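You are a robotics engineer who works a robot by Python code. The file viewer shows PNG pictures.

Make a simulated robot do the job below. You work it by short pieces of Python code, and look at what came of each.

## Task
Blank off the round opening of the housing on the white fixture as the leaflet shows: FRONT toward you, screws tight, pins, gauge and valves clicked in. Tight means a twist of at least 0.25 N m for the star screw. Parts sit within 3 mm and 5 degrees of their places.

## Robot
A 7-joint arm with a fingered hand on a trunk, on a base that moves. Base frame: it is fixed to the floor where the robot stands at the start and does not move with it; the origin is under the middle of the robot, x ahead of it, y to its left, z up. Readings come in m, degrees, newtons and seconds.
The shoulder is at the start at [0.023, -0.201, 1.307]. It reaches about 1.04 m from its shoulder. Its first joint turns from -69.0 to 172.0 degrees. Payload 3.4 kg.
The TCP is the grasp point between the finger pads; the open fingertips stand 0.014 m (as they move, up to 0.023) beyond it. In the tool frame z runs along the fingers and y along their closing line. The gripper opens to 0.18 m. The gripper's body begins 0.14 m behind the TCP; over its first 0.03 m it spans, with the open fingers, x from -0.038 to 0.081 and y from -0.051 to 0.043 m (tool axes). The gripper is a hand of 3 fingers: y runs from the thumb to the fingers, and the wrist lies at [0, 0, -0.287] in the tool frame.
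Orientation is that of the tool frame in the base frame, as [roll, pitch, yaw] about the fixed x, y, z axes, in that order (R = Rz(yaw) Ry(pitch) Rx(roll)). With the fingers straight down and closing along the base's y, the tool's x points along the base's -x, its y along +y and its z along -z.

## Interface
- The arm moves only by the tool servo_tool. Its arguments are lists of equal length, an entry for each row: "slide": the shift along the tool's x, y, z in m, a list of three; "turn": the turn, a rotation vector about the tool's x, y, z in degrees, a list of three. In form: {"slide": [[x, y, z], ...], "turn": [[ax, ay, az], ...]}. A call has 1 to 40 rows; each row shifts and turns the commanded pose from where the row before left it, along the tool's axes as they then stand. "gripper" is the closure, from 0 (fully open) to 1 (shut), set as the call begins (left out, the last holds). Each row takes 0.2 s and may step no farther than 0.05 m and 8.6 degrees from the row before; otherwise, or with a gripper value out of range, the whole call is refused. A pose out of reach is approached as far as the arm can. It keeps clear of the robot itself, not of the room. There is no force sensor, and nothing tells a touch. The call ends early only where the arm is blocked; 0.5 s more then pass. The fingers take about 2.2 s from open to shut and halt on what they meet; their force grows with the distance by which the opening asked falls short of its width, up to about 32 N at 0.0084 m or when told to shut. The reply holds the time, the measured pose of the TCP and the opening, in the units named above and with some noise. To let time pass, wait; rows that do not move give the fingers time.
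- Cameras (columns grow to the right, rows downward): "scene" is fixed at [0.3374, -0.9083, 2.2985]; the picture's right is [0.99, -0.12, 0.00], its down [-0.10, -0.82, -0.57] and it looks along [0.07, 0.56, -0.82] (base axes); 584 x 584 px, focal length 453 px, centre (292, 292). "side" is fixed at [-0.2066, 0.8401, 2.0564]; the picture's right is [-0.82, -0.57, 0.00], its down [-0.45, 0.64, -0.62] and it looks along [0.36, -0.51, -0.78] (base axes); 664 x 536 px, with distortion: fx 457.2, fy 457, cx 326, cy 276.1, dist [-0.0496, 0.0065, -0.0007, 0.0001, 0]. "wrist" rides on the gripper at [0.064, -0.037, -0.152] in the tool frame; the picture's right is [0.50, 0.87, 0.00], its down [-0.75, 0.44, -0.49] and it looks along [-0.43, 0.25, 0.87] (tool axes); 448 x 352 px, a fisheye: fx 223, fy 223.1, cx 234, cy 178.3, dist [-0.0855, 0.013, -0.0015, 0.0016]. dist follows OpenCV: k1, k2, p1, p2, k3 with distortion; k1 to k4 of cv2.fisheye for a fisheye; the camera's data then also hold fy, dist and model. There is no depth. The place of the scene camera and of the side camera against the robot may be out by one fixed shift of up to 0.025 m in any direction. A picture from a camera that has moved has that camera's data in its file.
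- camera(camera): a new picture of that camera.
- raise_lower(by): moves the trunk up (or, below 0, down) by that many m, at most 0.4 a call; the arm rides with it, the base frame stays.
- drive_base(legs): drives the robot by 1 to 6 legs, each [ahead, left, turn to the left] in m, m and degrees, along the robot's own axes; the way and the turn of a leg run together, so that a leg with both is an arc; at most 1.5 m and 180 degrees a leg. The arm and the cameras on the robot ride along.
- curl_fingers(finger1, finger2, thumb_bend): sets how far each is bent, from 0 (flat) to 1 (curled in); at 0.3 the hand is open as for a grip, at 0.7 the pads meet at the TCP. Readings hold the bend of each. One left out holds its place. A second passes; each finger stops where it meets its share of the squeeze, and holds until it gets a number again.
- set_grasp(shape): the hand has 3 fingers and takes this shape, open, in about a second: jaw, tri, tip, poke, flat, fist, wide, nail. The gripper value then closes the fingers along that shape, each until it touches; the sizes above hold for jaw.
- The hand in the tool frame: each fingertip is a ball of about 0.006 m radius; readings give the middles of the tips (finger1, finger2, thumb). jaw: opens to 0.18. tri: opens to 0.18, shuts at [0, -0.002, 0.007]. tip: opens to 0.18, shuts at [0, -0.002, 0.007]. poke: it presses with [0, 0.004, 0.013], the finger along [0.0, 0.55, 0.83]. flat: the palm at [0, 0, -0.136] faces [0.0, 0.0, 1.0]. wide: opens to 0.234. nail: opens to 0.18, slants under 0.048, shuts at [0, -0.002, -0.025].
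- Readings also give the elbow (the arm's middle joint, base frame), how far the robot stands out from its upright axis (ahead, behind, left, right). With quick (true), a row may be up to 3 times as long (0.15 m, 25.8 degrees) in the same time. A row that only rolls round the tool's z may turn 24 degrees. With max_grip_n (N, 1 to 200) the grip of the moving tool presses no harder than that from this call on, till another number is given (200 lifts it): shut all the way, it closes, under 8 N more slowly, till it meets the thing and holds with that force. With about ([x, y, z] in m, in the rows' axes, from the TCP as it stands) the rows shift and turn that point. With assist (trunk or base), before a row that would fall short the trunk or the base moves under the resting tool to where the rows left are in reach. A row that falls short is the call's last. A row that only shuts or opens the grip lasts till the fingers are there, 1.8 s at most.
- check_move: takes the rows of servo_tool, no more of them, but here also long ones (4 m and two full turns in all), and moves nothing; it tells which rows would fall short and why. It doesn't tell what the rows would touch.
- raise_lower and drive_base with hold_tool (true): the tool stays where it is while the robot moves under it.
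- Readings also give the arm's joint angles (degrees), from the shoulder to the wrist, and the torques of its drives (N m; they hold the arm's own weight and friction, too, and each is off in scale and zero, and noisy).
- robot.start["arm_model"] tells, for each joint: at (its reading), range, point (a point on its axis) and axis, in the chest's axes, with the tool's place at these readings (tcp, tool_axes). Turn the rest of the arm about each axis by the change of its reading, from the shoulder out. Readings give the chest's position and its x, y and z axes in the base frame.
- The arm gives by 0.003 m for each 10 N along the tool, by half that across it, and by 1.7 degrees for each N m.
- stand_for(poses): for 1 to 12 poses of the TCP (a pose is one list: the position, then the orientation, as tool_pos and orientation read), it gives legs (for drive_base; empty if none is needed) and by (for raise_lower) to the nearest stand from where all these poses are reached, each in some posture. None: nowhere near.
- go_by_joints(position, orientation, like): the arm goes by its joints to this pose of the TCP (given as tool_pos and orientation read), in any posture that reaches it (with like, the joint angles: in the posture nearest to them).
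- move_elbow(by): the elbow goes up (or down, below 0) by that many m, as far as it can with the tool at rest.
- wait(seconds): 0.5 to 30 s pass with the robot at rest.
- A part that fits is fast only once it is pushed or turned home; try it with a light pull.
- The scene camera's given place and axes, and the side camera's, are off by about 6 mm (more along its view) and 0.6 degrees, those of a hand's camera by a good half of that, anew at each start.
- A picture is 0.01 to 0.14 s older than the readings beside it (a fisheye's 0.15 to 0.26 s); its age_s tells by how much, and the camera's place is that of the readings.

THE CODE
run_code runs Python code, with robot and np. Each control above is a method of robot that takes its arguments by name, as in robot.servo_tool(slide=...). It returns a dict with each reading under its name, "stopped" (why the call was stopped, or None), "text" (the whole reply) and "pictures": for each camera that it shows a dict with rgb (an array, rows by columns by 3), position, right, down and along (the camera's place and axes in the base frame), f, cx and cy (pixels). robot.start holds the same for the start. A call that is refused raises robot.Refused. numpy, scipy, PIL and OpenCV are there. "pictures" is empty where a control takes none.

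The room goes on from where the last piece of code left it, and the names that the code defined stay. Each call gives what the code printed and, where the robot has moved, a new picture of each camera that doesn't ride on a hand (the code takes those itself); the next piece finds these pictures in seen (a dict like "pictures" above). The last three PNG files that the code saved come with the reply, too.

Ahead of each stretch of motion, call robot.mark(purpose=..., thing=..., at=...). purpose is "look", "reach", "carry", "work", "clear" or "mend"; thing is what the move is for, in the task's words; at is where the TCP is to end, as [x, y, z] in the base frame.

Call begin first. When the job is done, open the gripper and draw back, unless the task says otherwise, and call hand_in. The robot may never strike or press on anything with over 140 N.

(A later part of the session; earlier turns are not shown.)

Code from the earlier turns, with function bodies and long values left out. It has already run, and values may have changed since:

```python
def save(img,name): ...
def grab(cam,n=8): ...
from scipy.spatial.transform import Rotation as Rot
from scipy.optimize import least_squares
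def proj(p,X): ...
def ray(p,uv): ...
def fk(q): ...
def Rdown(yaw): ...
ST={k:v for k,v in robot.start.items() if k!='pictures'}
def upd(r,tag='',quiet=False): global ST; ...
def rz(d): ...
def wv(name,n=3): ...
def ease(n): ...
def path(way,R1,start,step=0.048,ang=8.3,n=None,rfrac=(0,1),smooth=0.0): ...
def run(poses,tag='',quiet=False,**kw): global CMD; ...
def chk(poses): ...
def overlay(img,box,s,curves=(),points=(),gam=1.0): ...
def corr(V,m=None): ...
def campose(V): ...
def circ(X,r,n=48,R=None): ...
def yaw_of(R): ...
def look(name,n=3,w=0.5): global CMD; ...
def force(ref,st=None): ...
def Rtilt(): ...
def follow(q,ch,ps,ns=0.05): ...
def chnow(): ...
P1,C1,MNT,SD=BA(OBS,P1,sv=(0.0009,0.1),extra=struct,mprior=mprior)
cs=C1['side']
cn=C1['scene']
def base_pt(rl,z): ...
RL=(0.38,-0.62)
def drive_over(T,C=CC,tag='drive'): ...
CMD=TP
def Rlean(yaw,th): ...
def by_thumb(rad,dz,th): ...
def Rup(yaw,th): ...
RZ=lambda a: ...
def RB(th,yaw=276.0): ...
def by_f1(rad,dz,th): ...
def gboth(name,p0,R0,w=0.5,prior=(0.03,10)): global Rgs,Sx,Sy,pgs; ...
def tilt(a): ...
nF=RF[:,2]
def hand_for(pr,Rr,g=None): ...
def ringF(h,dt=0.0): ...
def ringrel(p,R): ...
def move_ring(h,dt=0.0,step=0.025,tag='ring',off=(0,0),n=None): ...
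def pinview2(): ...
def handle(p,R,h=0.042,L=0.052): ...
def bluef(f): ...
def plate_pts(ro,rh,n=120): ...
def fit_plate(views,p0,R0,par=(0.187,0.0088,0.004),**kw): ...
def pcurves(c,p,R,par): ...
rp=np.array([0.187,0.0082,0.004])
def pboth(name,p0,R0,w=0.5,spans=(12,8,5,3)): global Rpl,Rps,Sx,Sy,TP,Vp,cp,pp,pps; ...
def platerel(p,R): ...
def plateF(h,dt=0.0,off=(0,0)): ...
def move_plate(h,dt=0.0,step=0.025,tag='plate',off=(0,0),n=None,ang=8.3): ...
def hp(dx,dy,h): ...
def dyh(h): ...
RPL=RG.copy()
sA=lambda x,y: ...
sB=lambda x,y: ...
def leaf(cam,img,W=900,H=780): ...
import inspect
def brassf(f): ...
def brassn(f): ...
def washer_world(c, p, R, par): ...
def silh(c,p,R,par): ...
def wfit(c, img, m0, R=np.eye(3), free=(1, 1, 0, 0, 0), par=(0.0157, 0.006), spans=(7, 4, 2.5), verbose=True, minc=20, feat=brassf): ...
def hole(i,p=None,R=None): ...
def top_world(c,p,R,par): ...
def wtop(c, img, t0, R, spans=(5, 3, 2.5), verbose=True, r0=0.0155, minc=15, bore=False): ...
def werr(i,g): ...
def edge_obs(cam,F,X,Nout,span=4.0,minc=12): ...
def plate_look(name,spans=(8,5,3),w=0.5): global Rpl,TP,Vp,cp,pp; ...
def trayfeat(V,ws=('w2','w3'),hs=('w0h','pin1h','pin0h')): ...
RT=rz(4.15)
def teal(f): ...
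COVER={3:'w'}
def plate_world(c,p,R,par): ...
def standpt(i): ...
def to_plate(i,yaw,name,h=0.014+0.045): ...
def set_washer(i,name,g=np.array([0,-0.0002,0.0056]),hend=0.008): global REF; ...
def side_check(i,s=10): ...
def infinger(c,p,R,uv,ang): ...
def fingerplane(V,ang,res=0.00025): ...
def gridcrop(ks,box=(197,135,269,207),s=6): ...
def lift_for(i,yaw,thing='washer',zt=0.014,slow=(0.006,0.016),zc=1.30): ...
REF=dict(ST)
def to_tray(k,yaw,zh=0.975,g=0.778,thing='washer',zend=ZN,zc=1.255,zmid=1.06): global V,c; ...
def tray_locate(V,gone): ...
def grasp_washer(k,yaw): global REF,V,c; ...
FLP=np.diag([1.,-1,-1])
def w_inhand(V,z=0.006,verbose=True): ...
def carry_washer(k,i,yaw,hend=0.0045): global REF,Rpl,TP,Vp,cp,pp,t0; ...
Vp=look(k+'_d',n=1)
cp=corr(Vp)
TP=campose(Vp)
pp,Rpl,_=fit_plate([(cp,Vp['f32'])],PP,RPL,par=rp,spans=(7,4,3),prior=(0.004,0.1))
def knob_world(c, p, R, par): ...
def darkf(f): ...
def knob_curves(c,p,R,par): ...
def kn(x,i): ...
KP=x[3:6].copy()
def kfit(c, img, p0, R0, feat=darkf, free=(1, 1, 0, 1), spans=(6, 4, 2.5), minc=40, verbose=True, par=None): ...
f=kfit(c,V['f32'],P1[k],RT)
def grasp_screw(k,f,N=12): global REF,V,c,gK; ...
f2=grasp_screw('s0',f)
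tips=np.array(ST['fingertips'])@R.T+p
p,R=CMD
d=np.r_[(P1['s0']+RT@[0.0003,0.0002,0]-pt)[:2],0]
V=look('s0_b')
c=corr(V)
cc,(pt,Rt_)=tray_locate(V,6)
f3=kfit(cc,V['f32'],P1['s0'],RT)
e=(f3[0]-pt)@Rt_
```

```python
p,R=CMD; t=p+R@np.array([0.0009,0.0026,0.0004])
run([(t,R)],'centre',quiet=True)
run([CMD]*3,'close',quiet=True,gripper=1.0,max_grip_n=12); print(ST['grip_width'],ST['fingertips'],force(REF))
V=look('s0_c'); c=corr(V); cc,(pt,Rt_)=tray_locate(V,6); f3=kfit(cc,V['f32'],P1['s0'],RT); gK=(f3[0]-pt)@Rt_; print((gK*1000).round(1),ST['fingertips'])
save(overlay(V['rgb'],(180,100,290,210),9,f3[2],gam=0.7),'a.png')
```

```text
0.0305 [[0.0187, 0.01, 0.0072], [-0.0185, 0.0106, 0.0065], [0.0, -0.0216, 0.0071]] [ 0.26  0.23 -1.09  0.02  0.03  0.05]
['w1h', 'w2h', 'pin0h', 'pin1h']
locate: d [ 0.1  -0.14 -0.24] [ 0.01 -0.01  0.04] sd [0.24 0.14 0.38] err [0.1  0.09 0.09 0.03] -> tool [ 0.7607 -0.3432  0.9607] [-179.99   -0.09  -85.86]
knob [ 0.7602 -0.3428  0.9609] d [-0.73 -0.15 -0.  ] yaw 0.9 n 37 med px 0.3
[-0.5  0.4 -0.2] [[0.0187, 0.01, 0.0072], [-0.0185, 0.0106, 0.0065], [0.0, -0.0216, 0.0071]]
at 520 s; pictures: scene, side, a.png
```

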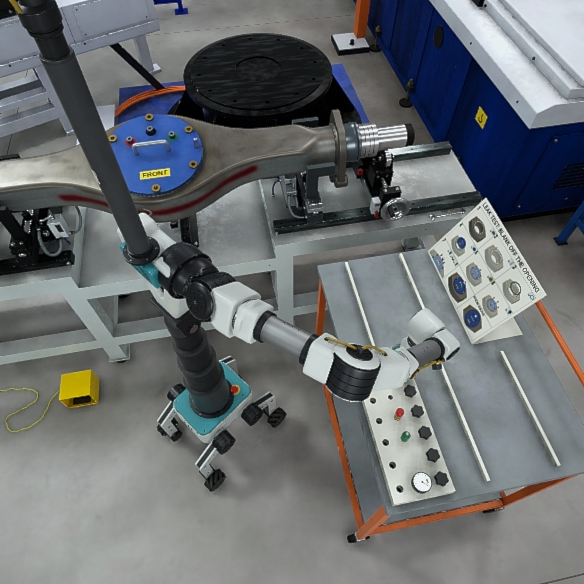

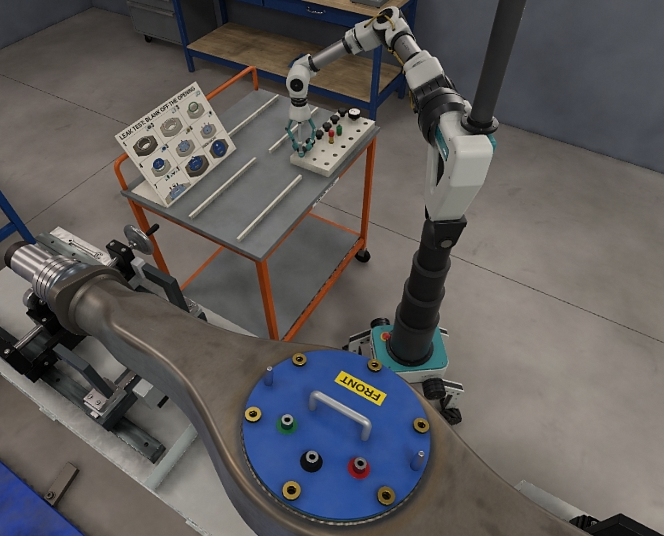

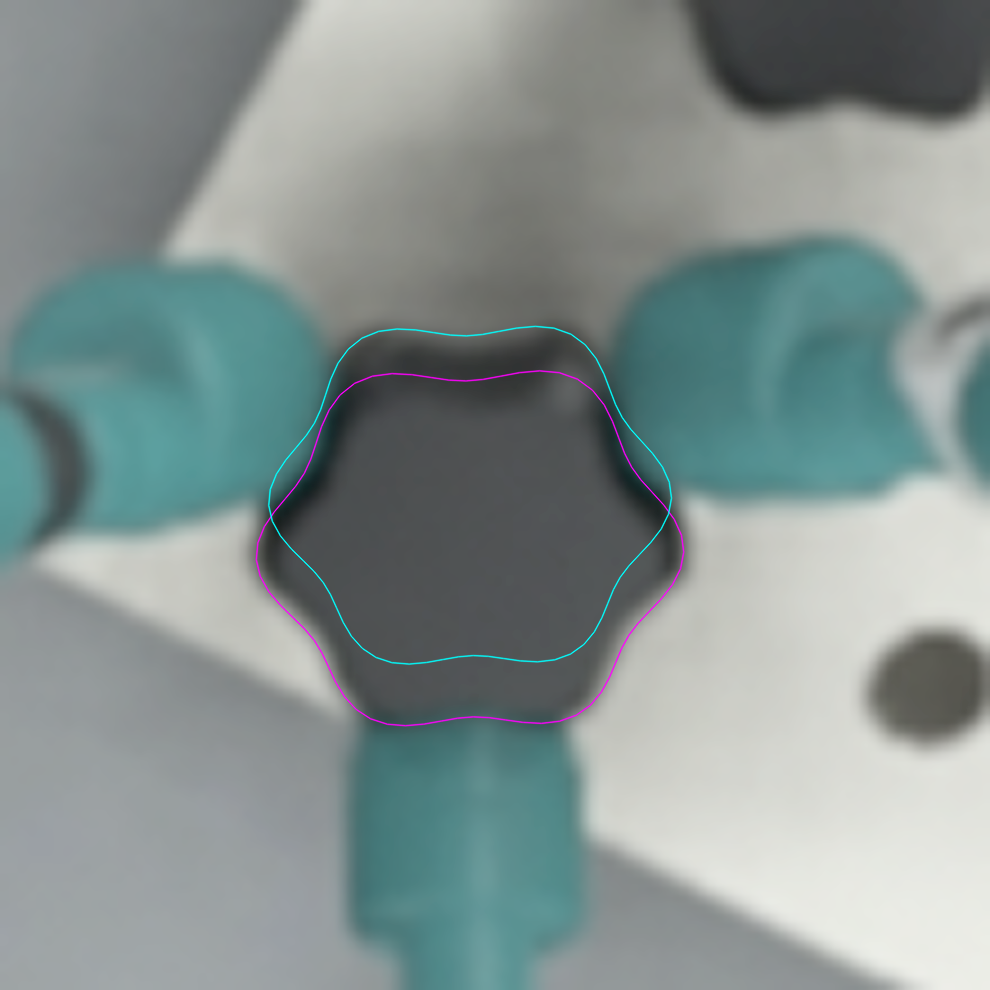

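```python
def yawpath(way,dyaw,start,R_end_tilt=None,step=0.048,smooth=0.08,rfrac=(0,1)):
    # path with a yaw change that may pass 180 degrees; the tilt blends in on the way
    p0,R0=start; n=max(len(path(way,R0,start,step=step,smooth=smooth)),2)
    T1=np.eye(3) if R_end_tilt is None else R_end_tilt
    y0=yaw_of(R0); T0=R0@Rdown(y0).T
    while True:
        ps=path(way,R0,start,step=step,smooth=smooth,n=n); u=np.clip((ease(len(ps))-rfrac[0])/(rfrac[1]-rfrac[0]),0,1)
        rv=Rot.from_matrix(T1@T0.T).as_rotvec()
        out=[(q[0],Rot.from_rotvec(rv*w).as_matrix()@T0@Rdown(y0+dyaw*w)) for q,w in zip(ps,u)]
        Rs=[R0]+[o[1] for o in out]
        if max(np.degrees(Rot.from_matrix(a.T@b).magnitude()) for a,b in zip(Rs,Rs[1:]))<=8.55: return out
        n+=1
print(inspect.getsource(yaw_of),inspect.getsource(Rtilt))
robot.mark(purpose='carry',thing='star screw',at=list(hole(9)+nF*0.04))
p,R=CMD; ps=[(p+[0,0,d],R) for d in (0.005,0.016,0.034)]
ps+=yawpath([p+[0,0,0.15],base_pt(RL,1.32)],85,ps[-1])
print(len(ps),chk(ps)[:100])
run(ps,'lift')
V=look('s0_d'); c=corr(V); p,R=CMD
save(overlay(V['rgb'],(180,90,290,200),9,knob_curves(c,p+R@gK,R@FLP@rz(30),KP),gam=0.7),'a.png')
Sx=grab('side',8); Sy=grab('scene',8)
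def zoomfix(cam,img,X,pts,w=22,s=14):
    u=proj(cam,np.array(X)[None])[0].astype(int); return overlay(img,(u[0]-w,u[1]-w,u[0]+w,u[1]+w),s,[],[proj(cam,np.array(q)[None])[0] for q in pts],gam=0.7)
pts=[p+R@[0,0,z] for z in (0,0.012,0.029,0.04,0.05,0.06)]
save(np.hstack([zoomfix(cs,Sx['rgb'],pts[2],pts),zoomfix(cn,Sy['rgb'],pts[2],pts)]),'b.png')
```

```text
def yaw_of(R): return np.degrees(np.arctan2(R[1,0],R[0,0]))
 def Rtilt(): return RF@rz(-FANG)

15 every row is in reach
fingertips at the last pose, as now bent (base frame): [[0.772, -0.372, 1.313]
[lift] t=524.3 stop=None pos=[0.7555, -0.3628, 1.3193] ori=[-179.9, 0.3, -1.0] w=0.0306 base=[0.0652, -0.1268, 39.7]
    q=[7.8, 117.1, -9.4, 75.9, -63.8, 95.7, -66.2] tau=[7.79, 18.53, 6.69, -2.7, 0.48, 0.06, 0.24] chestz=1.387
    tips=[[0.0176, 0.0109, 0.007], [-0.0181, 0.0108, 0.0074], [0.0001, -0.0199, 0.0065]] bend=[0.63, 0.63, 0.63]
at 525 s; pictures: scene, side, a.png, b.png
```

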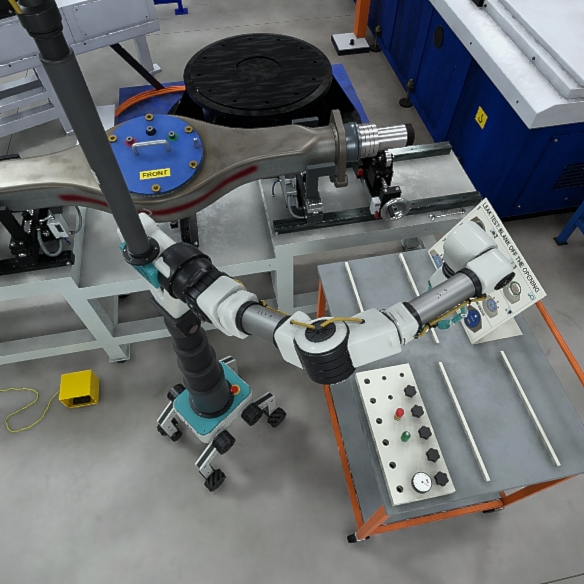

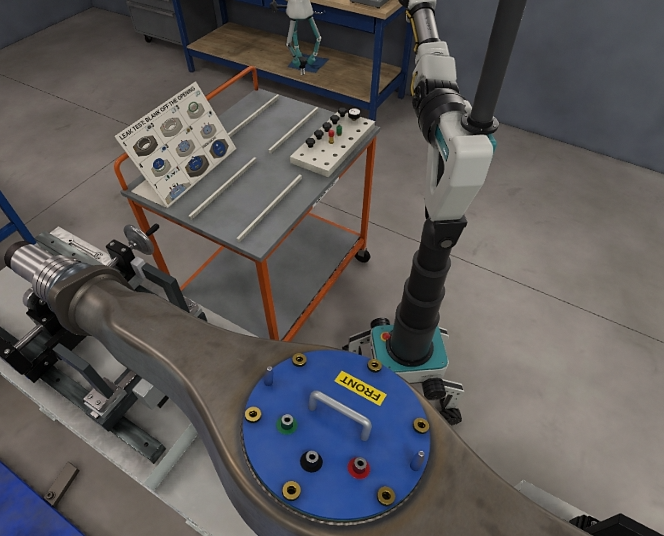

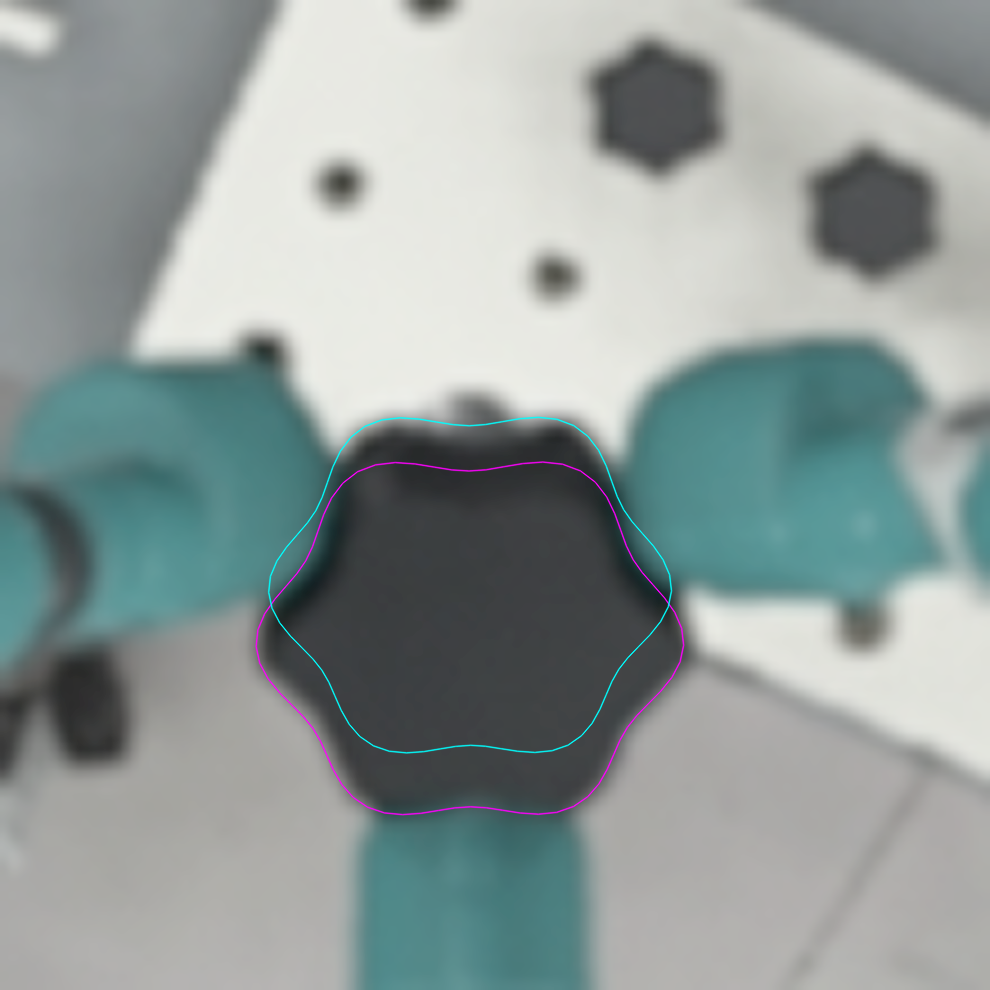

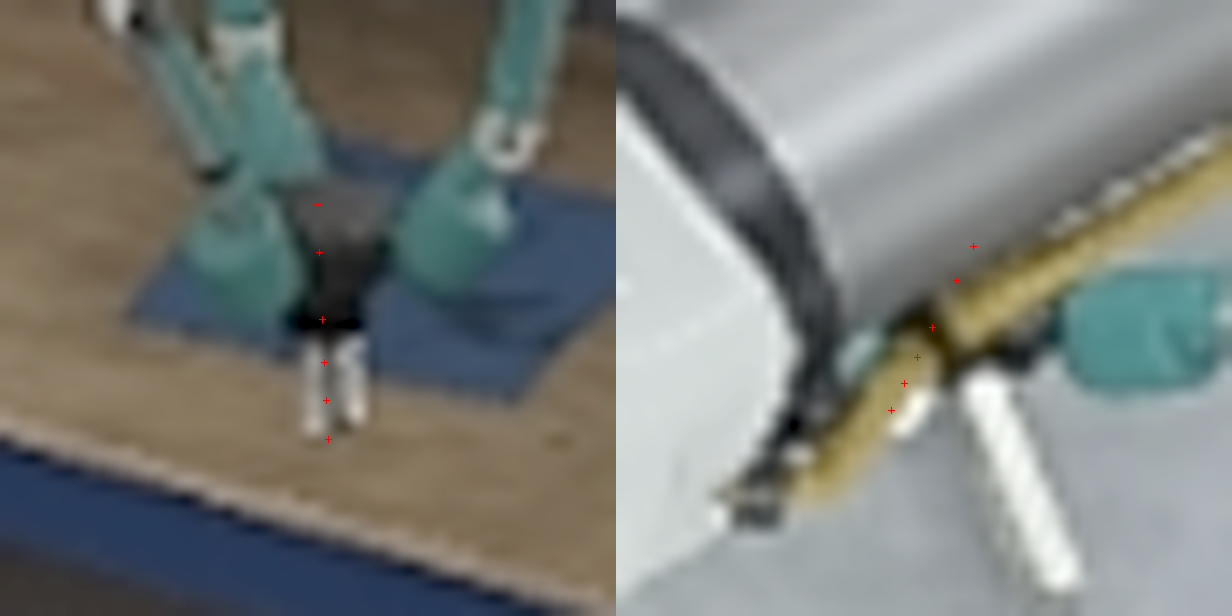

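```python
LT=0.057
def tipz(V,uv,r=0.005):
    c=corr(V); p,R=campose(V); d=np.array(ray(c,np.array(uv,float))).reshape(3)@R; o=(c['position']-p)@R
    u=np.array([0.866,-0.5,0]); t=(r-o@u)/(d@u); return o+t*d
print(tipz(V,(180+470/9-0.5,90+393/9-0.5)))
drive_over(standpt(9))
def descend_screw(i,q7=-150,h=0.018):
    y0=yaw_of(CMD[1]); ch=chnow(); q0=np.array(ST['joint angles']); dy=q0[6]-q7
    for _ in range(2):
        ps=yawpath([hole(i)+nF*(0.008+LT+h)],dy,CMD,Rtilt()); q=follow(q0,ch,ps)[0]; dy+=q[6]-q7
    ps=yawpath([hole(i)+nF*(0.008+LT+h)],dy,CMD,Rtilt()); return ps
ps=descend_screw(9); print(len(ps),chk(ps)[:100])
run(ps,'hover')
plate_look('s0_e')
f=wtop(cp,Vp['f32'],hole(9,pp,Rpl)+Rpl[:,2]*0.008,Rpl)
p,R=TP
save(overlay(Vp['rgb'],(0,0,448,352),3,pcurves(cp,pp,Rpl,rp)[:-1]),'a.png')
save(overlay(Vp['rgb'],(190,90,275,175),11,[f[1],proj(cp,circ(hole(9,pp,Rpl)+Rpl[:,2]*0.008,0.007,R=Rpl)),(proj(cp,circ(p+R@[gK[0],gK[1],LT],0.005,R=R)),(0,255,0))],gam=0.8),'b.png')
save(side_check(9,14),'c.png')
```

```text
[ 0.0044 -0.0025  0.0557]
[drive] t=530.1 stop=None pos=[0.0051, 0.3951, 1.3191] ori=[-179.8, 0.0, 114.6] w=0.0312 base=[0.0892, -0.3296, 155.1]
    q=[8.4, 117.0, -9.7, 76.1, -64.0, 95.6, -66.1] tau=[7.39, 18.7, 6.82, -2.82, 0.54, 0.02, 0.2] chestz=1.3879
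    tips=[[0.0176, 0.0109, 0.007], [-0.0178, 0.0115, 0.0072], [0.0001, -0.0199, 0.0065]] bend=[0.63, 0.64, 0.63]
13 every row is in reach
fingertips at the last pose, as now bent (base frame): [[-0.034, 0.386, 1.207]
[hover] t=534.0 stop=None pos=[-0.0138, 0.3846, 1.2133] ori=[168.9, 6.0, -147.8] w=0.0306 base=[0.0893, -0.3296, 155.1]
    q=[24.4, 107.9, -22.9, 96.8, -85.0, 84.4, -147.2] tau=[6.05, 16.2, 7.87, -1.86, 0.22, 0.05, 0.24] chestz=1.3879
    tips=[[0.0176, 0.0109, 0.007], [-0.0178, 0.0115, 0.0072], [0.0001, -0.0199, 0.0065]] bend=[0.63, 0.64, 0.63]
fit [-0.0265  0.5675  1.1725] [  0.15 -12.36  94.14] par [0.187  0.0082 0.004 ] n [134] med px 0.17 sd [0.14 0.13 0.17] [0.08 0.07 0.06] [0. 0. 0.]
d plate [-0.6  0.2  3.3] [ 0.08  0.28 -0.04]
top [-0.0157  0.3994  1.1438] d [-2.43  1.37] r 15.41 n 29 med px 0.1
at 534 s; pictures: scene, side, a.png, b.png, c.png
```

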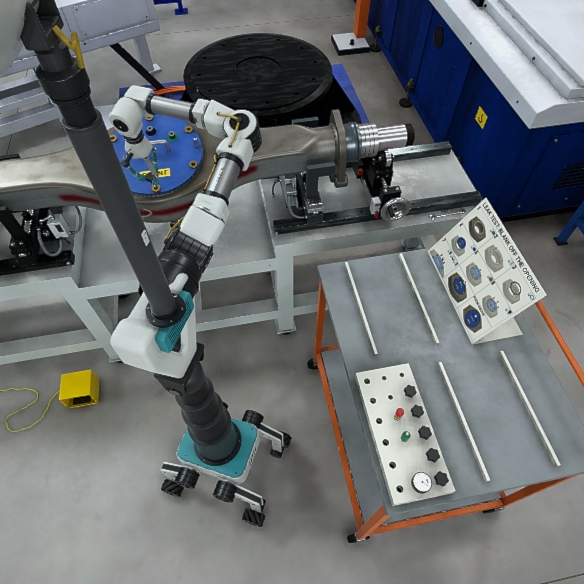

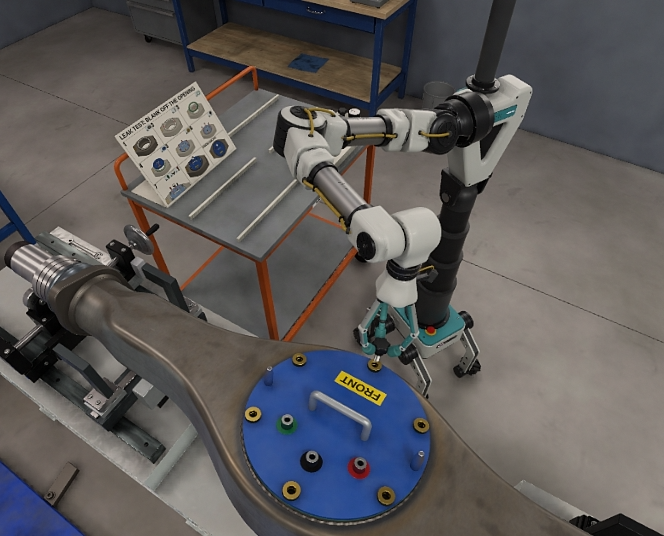

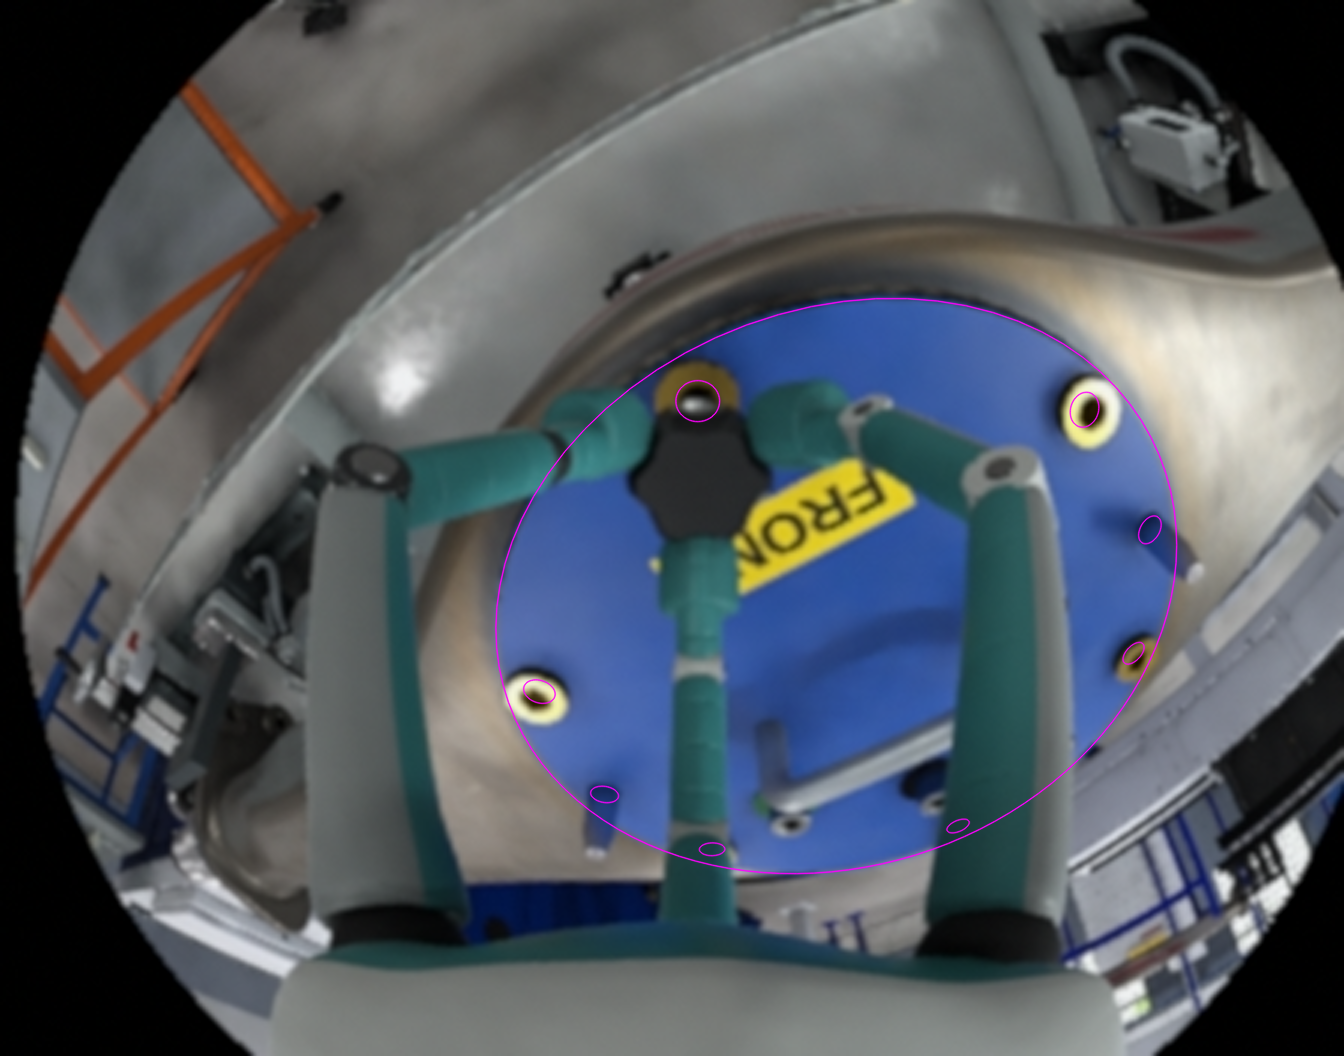

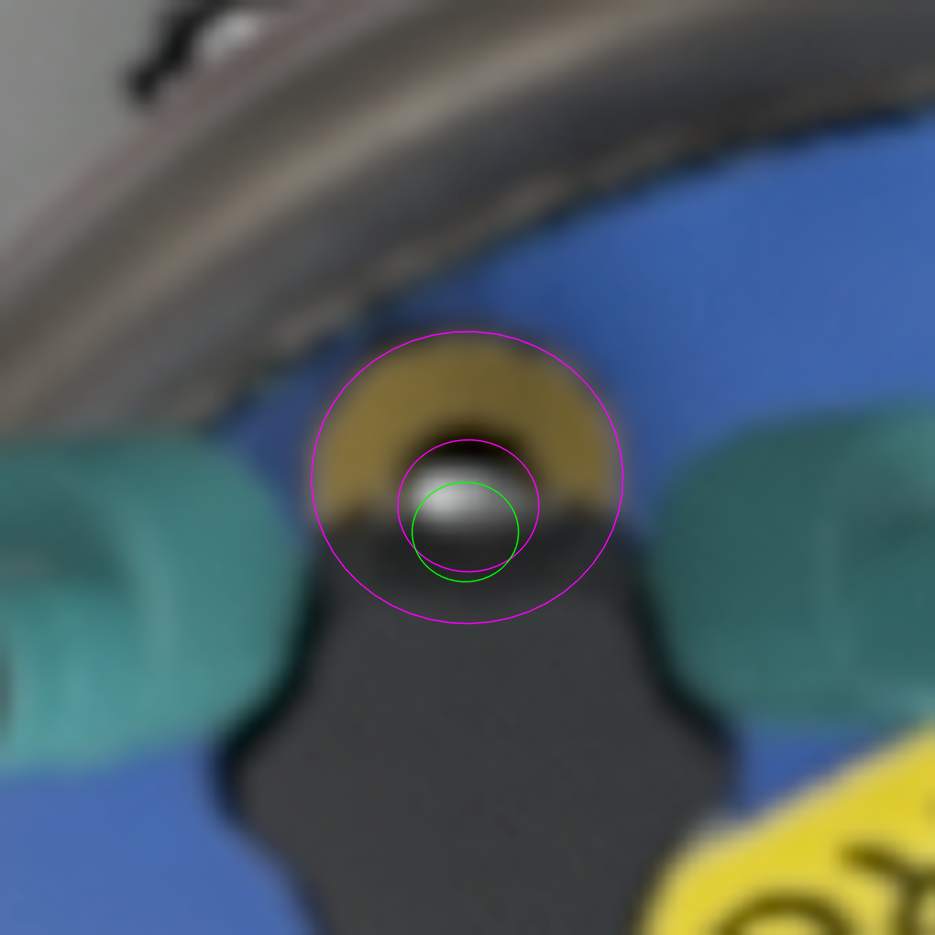

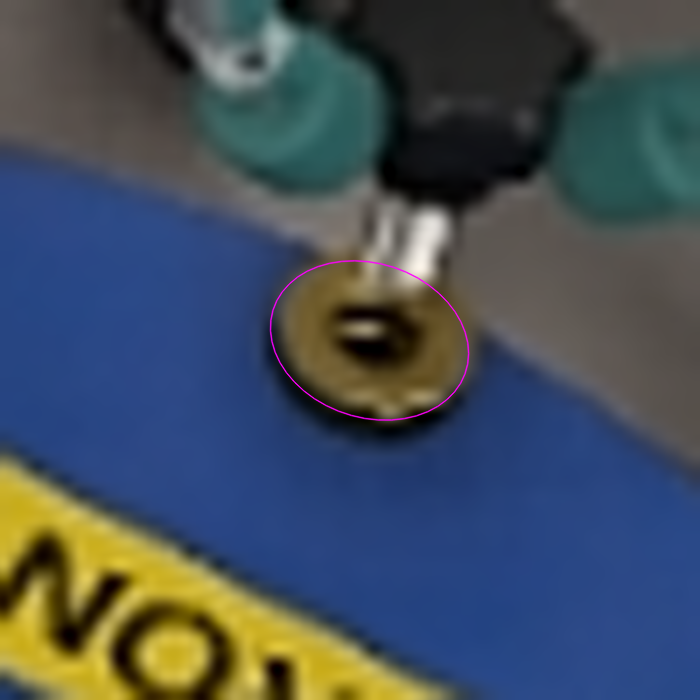

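```python
def wtop_fixed(c,img,t0,R,r=0.01615,spans=(5,3,2.5)):
    F=brassf(img); x=np.zeros(2)
    for sp in spans:
        edge_obs.n=R[:,2]; X,Nw=top_world(c,t0+R@np.r_[x,0],R,[r]); o=edge_obs(c,F,X,Nw,span=sp,minc=15)
        px=lambda q:img[int(round(q[1])),int(round(q[0]))]
        o=[a for a in o if not (lambda q:q[1]>q[0]*1.15 and q[1]>q[2]*0.95)(px(a[1]+2*a[2]))]
        if len(o)<10: return None
        ii=[a[0] for a in o]; U=np.array([a[1] for a in o]); Nn=np.array([a[2] for a in o])
        s=least_squares(lambda y:((proj(c,top_world(c,t0+R@np.r_[y,0],R,[r])[0][ii])-U)*Nn).sum(1)/0.3,x,loss='soft_l1',x_scale=0.001); x=s.x
    print('washer d',(x*1000).round(2),'n',len(o)); return t0+R@np.r_[x,0]
def bore_target(i):
    n=nF; Hf=hole(i,pp,Rpl); dz=(Hf-hole(i))@n
    t0=Hf+n*(0.008+(0.0012-dz)*0.5)
    t=wtop_fixed(cp,Vp['f32'],t0,RPL); print('dz fit',round(dz*1000,1))
    return t0 if t is None else 0.7*t+0.3*t0
W=bore_target(9); gT_=np.array([0.0002,0.0004,LT]); p,R=CMD
Rt=Rot.align_vectors([-nF],[R[:,2]])[0].as_matrix()@R
print('tip vs bore',((p+R@gT_-W)@RPL*1000).round(1))
def at(h): return (W+nF*h-Rt@gT_,Rt)
run([at(0.010),at(0.004),at(0.003)],'above',quiet=True); REF=dict(ST)
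def stat(tag=''):
    f=force(REF); p_=np.array(ST['tool_pos']); print(tag,'F',(RPL.T@f[:3]).round(1),'M',(RPL.T@f[3:]).round(2),'tip meas',((p_+CMD[1]@gT_-W)@RPL*1000).round(1),'cmd',round((CMD[0]+CMD[1]@gT_-W)@nF*1000,1),'w',ST['grip_width'],'q7',ST['joint angles'][6],'tau7',ST['joint torques'][6]); return RPL.T@f[:3]
for h in (-0.002,-0.007,-0.012,-0.016,-0.020):
    run([at(h)],'in',quiet=True); f=stat(str(h))
    if f[2]>4: break
V=wv('s0_f'); save(overlay(V['rgb'],(180,90,290,200),8,gam=0.7),'a.png'); save(side_check(9,14),'c.png')
```

```text
washer d [-1.22  0.85] n 28
dz fit 4.0
tip vs bore [-1.1  0.7 14.5]
Traceback (most recent call last):
  File "code216", line 22, in stat
    f=force(REF); p_=np.array(ST['tool_pos']); print(tag,'F',(RPL.T@f[:3]).round(1),'M',(RPL.T@f[3:]).round(2),'tip meas',((p_+CMD[1]@gT_-W)@RPL*1000).round(1),'cmd',round((CMD[0]+CMD[1]@gT_-W)@nF*1000,1),'w',ST['grip_width'],'q7',ST['joint angles'][6],'tau7',ST['joint torques'][6]); return RPL.T@f[:3]
  File "code29", line 4, in force
    st=st or ST; q=np.array(st['joint angles']); _,_,J=jac(q); Rc=np.array(st['chest axes']).T
                                                       ~~~^^^
  File "code9", line 14, in jac
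    p,R,ps,axs=fk(q); return p,R,np.vstack([np.cross(axs,p-ps).T,axs.T])
               ~~^^^
  File "code9", line 8, in fk
    Ri=rodr(AX[i],np.radians(q[i]-at[i])); ti=PT[i]-Ri@PT[i]
                                  ~~^^^
TypeError: 'function' object is not subscriptable
at 536 s; pictures: scene, side
```

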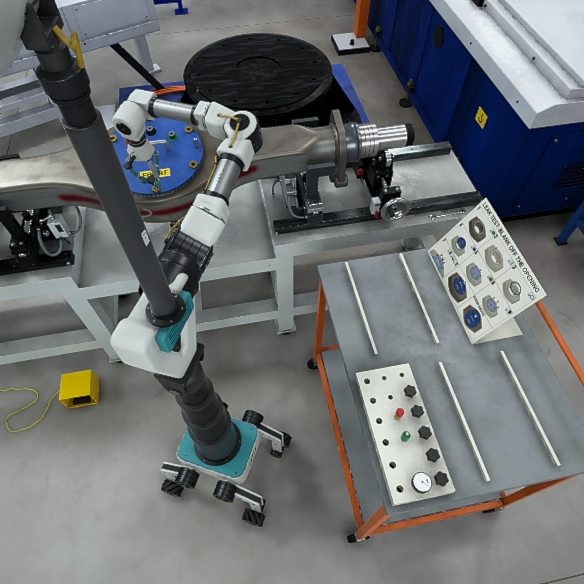

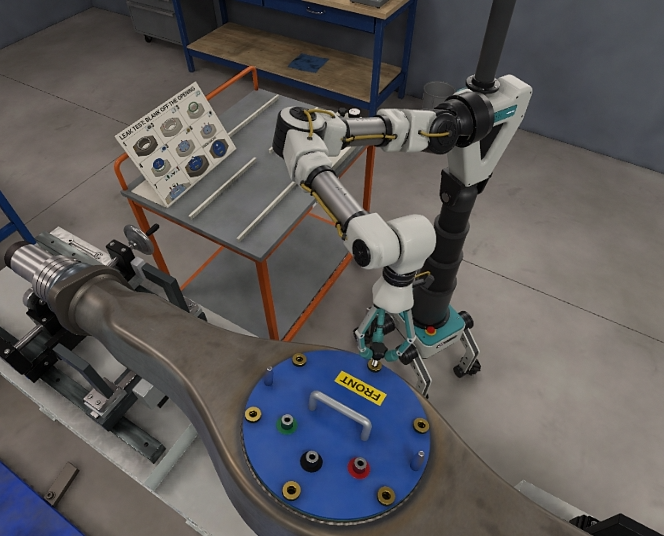

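```python
tip_at=at
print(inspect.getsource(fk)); am=robot.start['arm_model']; print(type(am), list(am.keys()) if isinstance(am,dict) else len(am))
js=am['joints'] if isinstance(am,dict) and 'joints' in am else None
at=np.array([j['at'] for j in js]) if js is not None else np.array(am['at'])
print(at); q=np.array(ST['joint angles']); ch=chnow(); print(ch[0]+ch[1]@fk(q)[0],ST['tool_pos'])
stat('now')
```

```text
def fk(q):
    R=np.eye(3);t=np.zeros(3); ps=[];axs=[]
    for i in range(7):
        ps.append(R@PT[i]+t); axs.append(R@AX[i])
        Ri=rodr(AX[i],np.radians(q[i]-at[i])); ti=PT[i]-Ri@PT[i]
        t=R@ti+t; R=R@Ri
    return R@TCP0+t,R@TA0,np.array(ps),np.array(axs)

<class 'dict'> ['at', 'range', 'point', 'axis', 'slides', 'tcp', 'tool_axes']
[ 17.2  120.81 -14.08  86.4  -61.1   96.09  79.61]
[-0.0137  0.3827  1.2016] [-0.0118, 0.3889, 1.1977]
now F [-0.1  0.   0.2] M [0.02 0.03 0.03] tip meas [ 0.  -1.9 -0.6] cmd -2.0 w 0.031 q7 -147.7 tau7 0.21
at 536 s; pictures: none, as the robot has not moved
```

```python
for h in (-0.008,-0.013,-0.017,-0.021,-0.024):
    run([tip_at(h)],'in',quiet=True); f=stat(str(h))
    if f[2]>4: break
V=look('s0_f'); save(overlay(V['rgb'],(180,90,290,200),8,gam=0.7),'a.png'); save(side_check(9,14),'c.png'); stat()
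```

```text
-0.008 F [ 0.1 -0.1  1.3] M [0.05 0.02 0.08] tip meas [ 0.3 -2.8 -6.7] cmd -8.0 w 0.0296 q7 -147.7 tau7 0.26
-0.013 F [3.6 1.5 8.8] M [ 0.01 -0.03  0.02] tip meas [ 1.5 -0.3 -7.3] cmd -13.0 w 0.0273 q7 -147.4 tau7 0.2
 F [3.5 1.6 8.3] M [-0.02 -0.05 -0.04] tip meas [ 2.1  0.  -7.3] cmd -7.2 w 0.0273 q7 -147.4 tau7 0.14
at 538 s; pictures: scene, side, a.png, c.png
```

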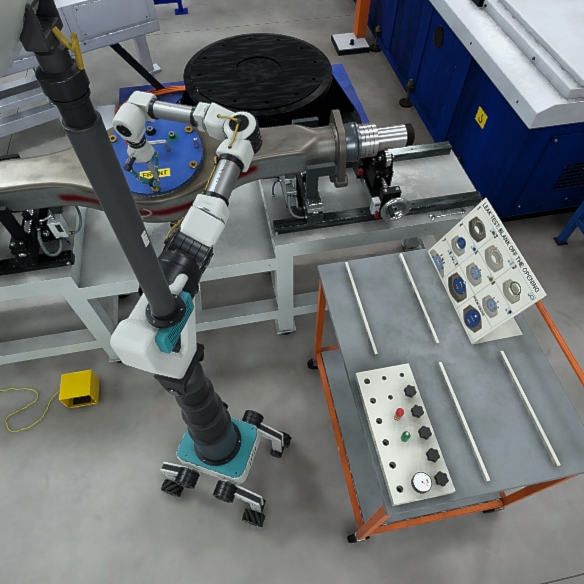

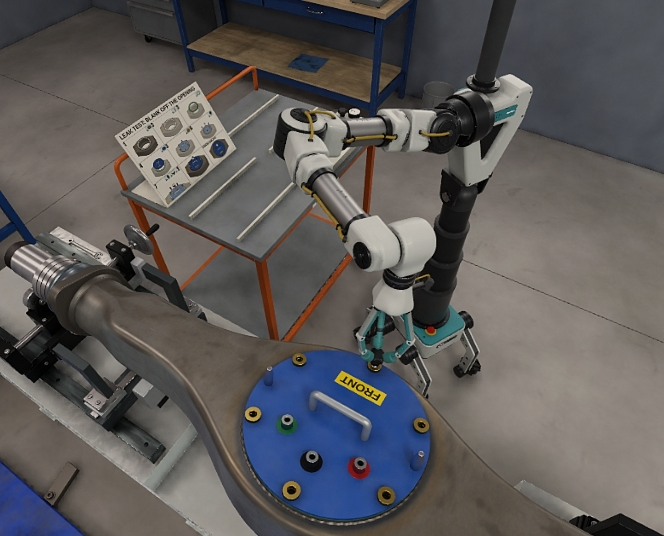

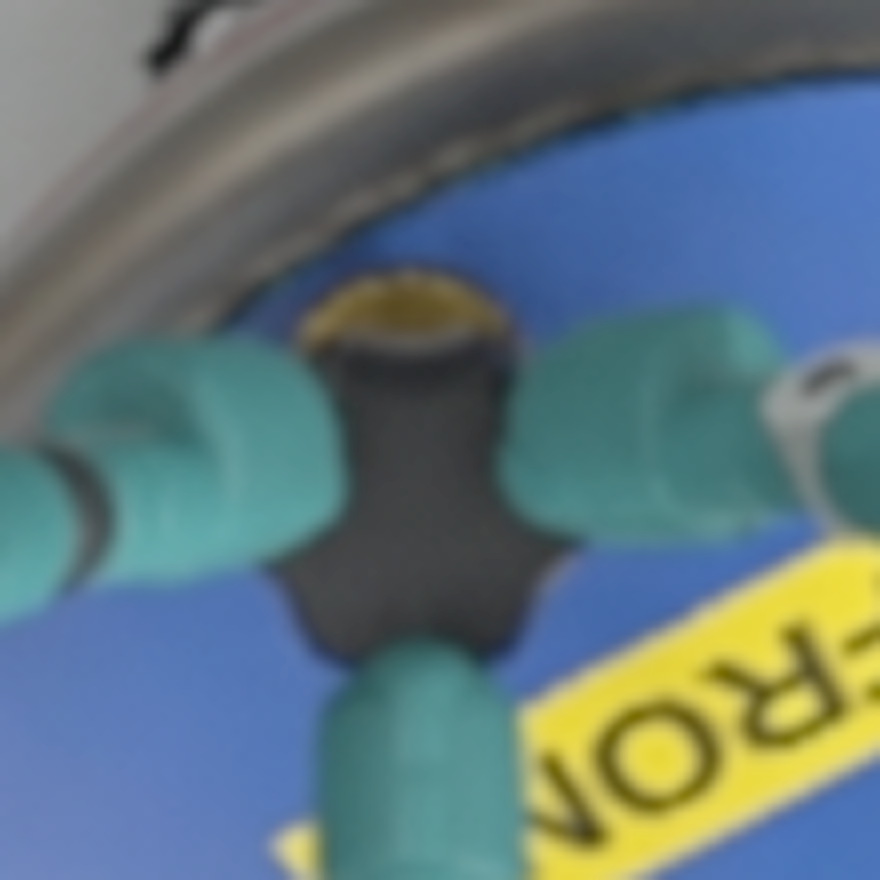

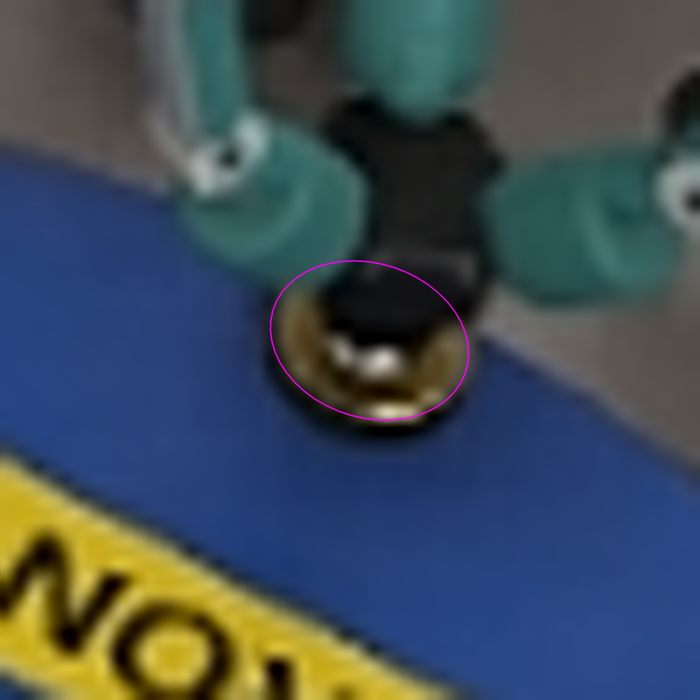

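```python
p,R=CMD   # measured; the command is 5.7 mm lower
robot.mark(purpose='work',thing='star screw',at=list(p-nF*0.0125))
lat=-RPL@np.array([0.0003,-0.001,0])
run([(p+nF*d+lat,R) for d in (0.004,0.004,0.0,-0.0065)],'follow',gripper=0.73,quiet=True); stat()
COVER[9]='k'
plate_look('s0_g'); stat()
def nbluef(f): return 100-bluef(f)
def knob_on(i,h0,V,c,Hc,R0,verbose=True,free=(1,1,0,1)):
    return kfit(c,V['f32'],Hc+nF*h0,R0,feat=darkf,free=free,minc=25,verbose=verbose)
p,R=TP; Rk=R@FLP@rz(30)
f=kfit(cp,Vp['f32'],p,Rk,minc=22); print('in hand',((f[0]-p)@R*1000).round(1),'vs hole',((f[0]-hole(9,pp,Rpl))@RPL*1000).round(1))
save(overlay(Vp['rgb'],(180,90,290,200),8,f[2],gam=0.7),'a.png')
def side_knob(i,Rk,hs,s=16):
    Sx=grab('side',8); u=proj(cs,(hole(i)+nF*0.025)[None])[0].astype(int); cu=[]
    for h_,col in zip(hs,[(255,0,255),(0,255,0),(255,255,0)]): cu.append((knob_curves(cs,hole(i)+nF*h_+SOFF,Rk,KP)[0],col))
    return overlay(Sx['rgb'],(u[0]-22,u[1]-22,u[0]+22,u[1]+22),s,cu,gam=0.6)
SOFF=np.array([0,-0.0003,0.001])
save(side_knob(9,f[1],(0.037,0.045)),'c.png')
```

```text
F [0.1 0.5 1. ] M [0.06 0.01 0.07] tip meas [  1.2  -0.2 -17.9] cmd -13.7 w 0.0495 q7 -147.5 tau7 0.25
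fit [-0.0257  0.567   1.1724] [  0.07 -12.29  94.17] par [0.187  0.0082 0.004 ] n [127] med px 0.16 sd [0.14 0.12 0.14] [0.07 0.06 0.07] [0. 0. 0.]
d plate [ 0.2 -0.3  3.2] [ 0.02  0.34 -0.01]
 F [0.2 0.2 1. ] M [ 0.01 -0.   -0.  ] tip meas [  0.6  -0.3 -17.9] cmd -18.3 w 0.0495 q7 -147.5 tau7 0.18
knob [-0.0131  0.3936  1.1806] d [-0.8  -0.23 -0.  ] yaw 0.6 n 65 med px 0.29
in hand [-0.6  0.6  0. ] vs hole [ 0.4  0.1 45. ]
at 540 s; pictures: scene, side, a.png, c.png
```

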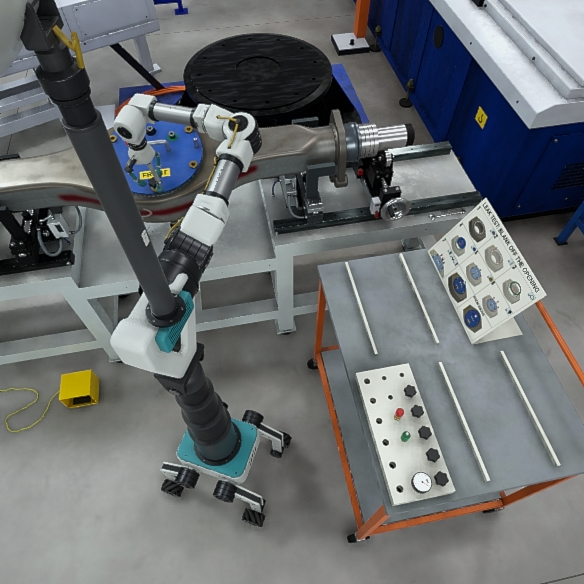

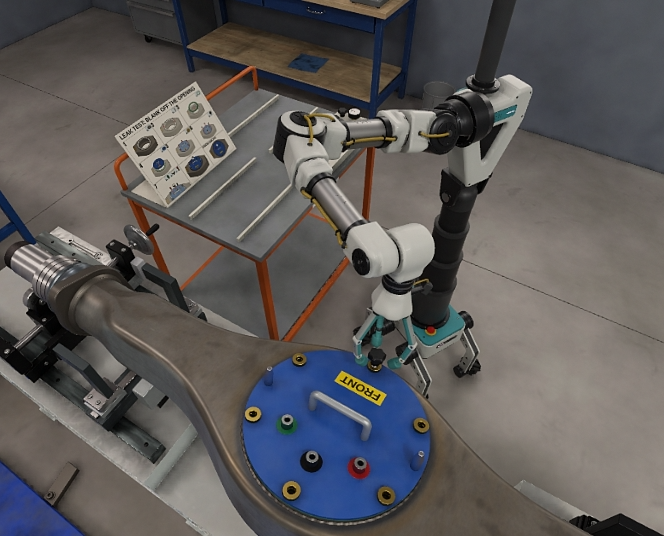

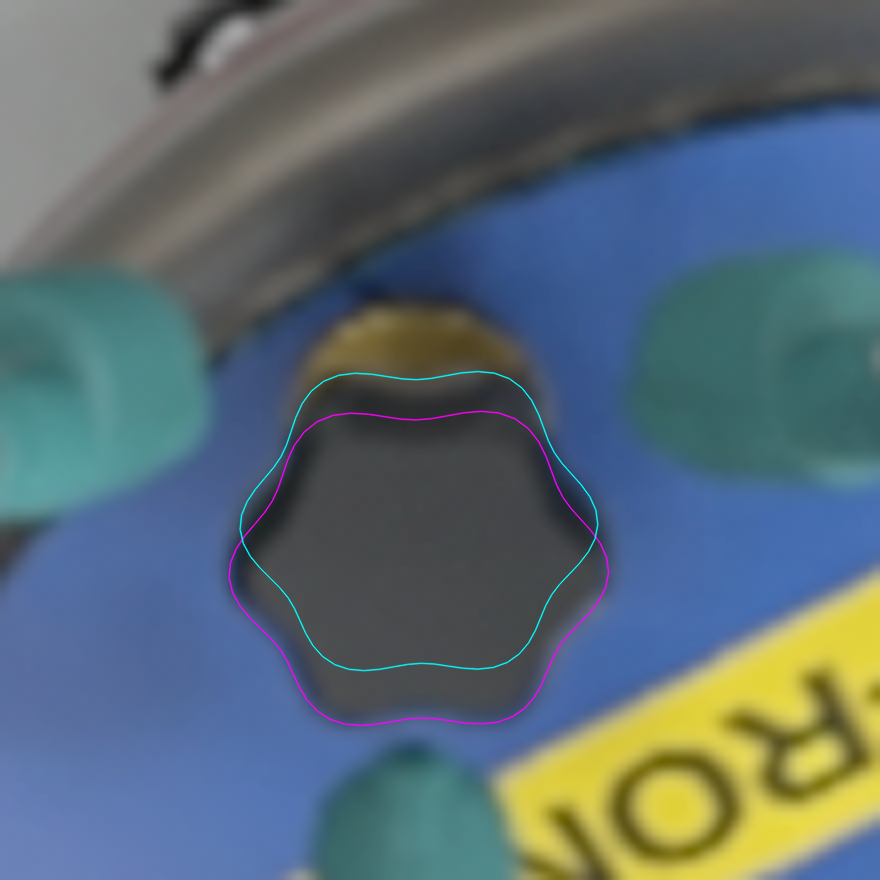

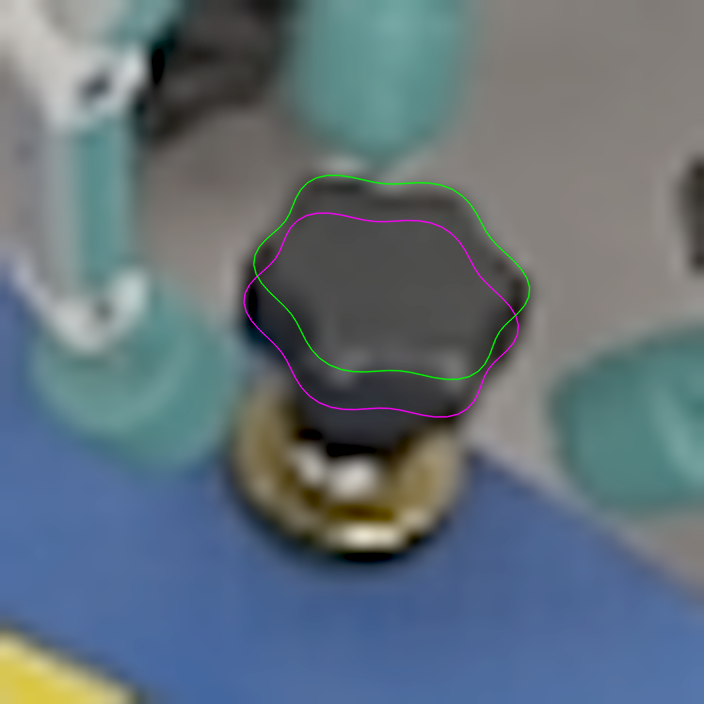

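```python
def roll(angles,tag='roll',quiet=True,**kw):
    global CMD
    r=upd(robot.servo_tool(slide=[[0,0,0]]*len(angles),turn=[[0,0,float(a)] for a in angles],**kw),tag,quiet)
    CMD=(CMD[0],CMD[1]@rz(sum(angles)))
    if r['stopped']: print('STOPPED',r['stopped'])
    return r
def tau7(n=6):
    return float(np.mean([robot.camera(camera='wrist')['joint torques'][6] for _ in range(n)]))
def sstat(tag,i):
    f=force(REF); p_=np.array(ST['tool_pos']); tp=np.array(ST['fingertips'])
    print(tag,'F',(RPL.T@f[:3]).round(1),'pos',((p_-hole(i))@RPL*1000).round(1),'w',ST['grip_width'],'q7',ST['joint angles'][6],'tau7',ST['joint torques'][6],'tip r',(np.hypot(tp[:,0],tp[:,1])*1000).round(1),'ang',np.degrees(np.arctan2(tp[:,1],tp[:,0])).round(0),'t',ST['time_s'])
p,R=CMD
REF=dict(ST)
run([(p+R@[-0.0005,0.0005,0.0012],R)]*3,'close',quiet=True,gripper=1.0,max_grip_n=15); sstat('closed',9)
roll([12,24,24,24,16]); sstat('100',9)
V=look('s0_h'); c=corr(V); p,R=CMD; sstat('rest',9)
f=kfit(c,V['f32'],p,R@FLP@rz(30),minc=22); print('in hand',((f[0]-p)@R*1000).round(1))
save(overlay(V['rgb'],(180,90,290,200),8,f[2],gam=0.7),'a.png'); save(side_knob(9,f[1],(0.037,0.045)),'c.png')
print([robot.camera(camera='wrist')['joint torques'][6] for _ in range(5)])
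```

```text
closed F [-0.4  0.2 -0.2] pos [-0.1  1.  48.4] w 0.0304 q7 -147.6 tau7 0.25 tip r [21.5 21.2 21.4] ang [ 30. 150. -92.] t 541.4
100 F [ 0.5  2.  -1.4] pos [ 1.4  0.3 47.4] w 0.0318 q7 -48.1 tau7 0.28 tip r [20.9 21.8 21.4] ang [ 29. 147. -92.] t 543.0
rest F [ 0.6  2.1 -2.3] pos [ 1.4  0.4 47.3] w 0.0317 q7 -48.1 tau7 0.19 tip r [21.8 21.8 19.7] ang [ 31. 147. -90.] t 543.5
knob [-0.0136  0.3942  1.1792] d [-0.69 -0.59  0.  ] yaw 0.9 n 29 med px 0.25
in hand [-0.3  0.9 -0. ]
Traceback (most recent call last):
  File "code220", line 19, in <module>
    print([robot.camera(camera='wrist')['joint torques'][6] for _ in range(5)])
           ~~~~~~~~~~~~~~~~~~~~~~~~~~~~^^^^^^^^^^^^^^^^^
KeyError: 'joint torques'
at 543 s; pictures: scene, side, a.png, c.png
```

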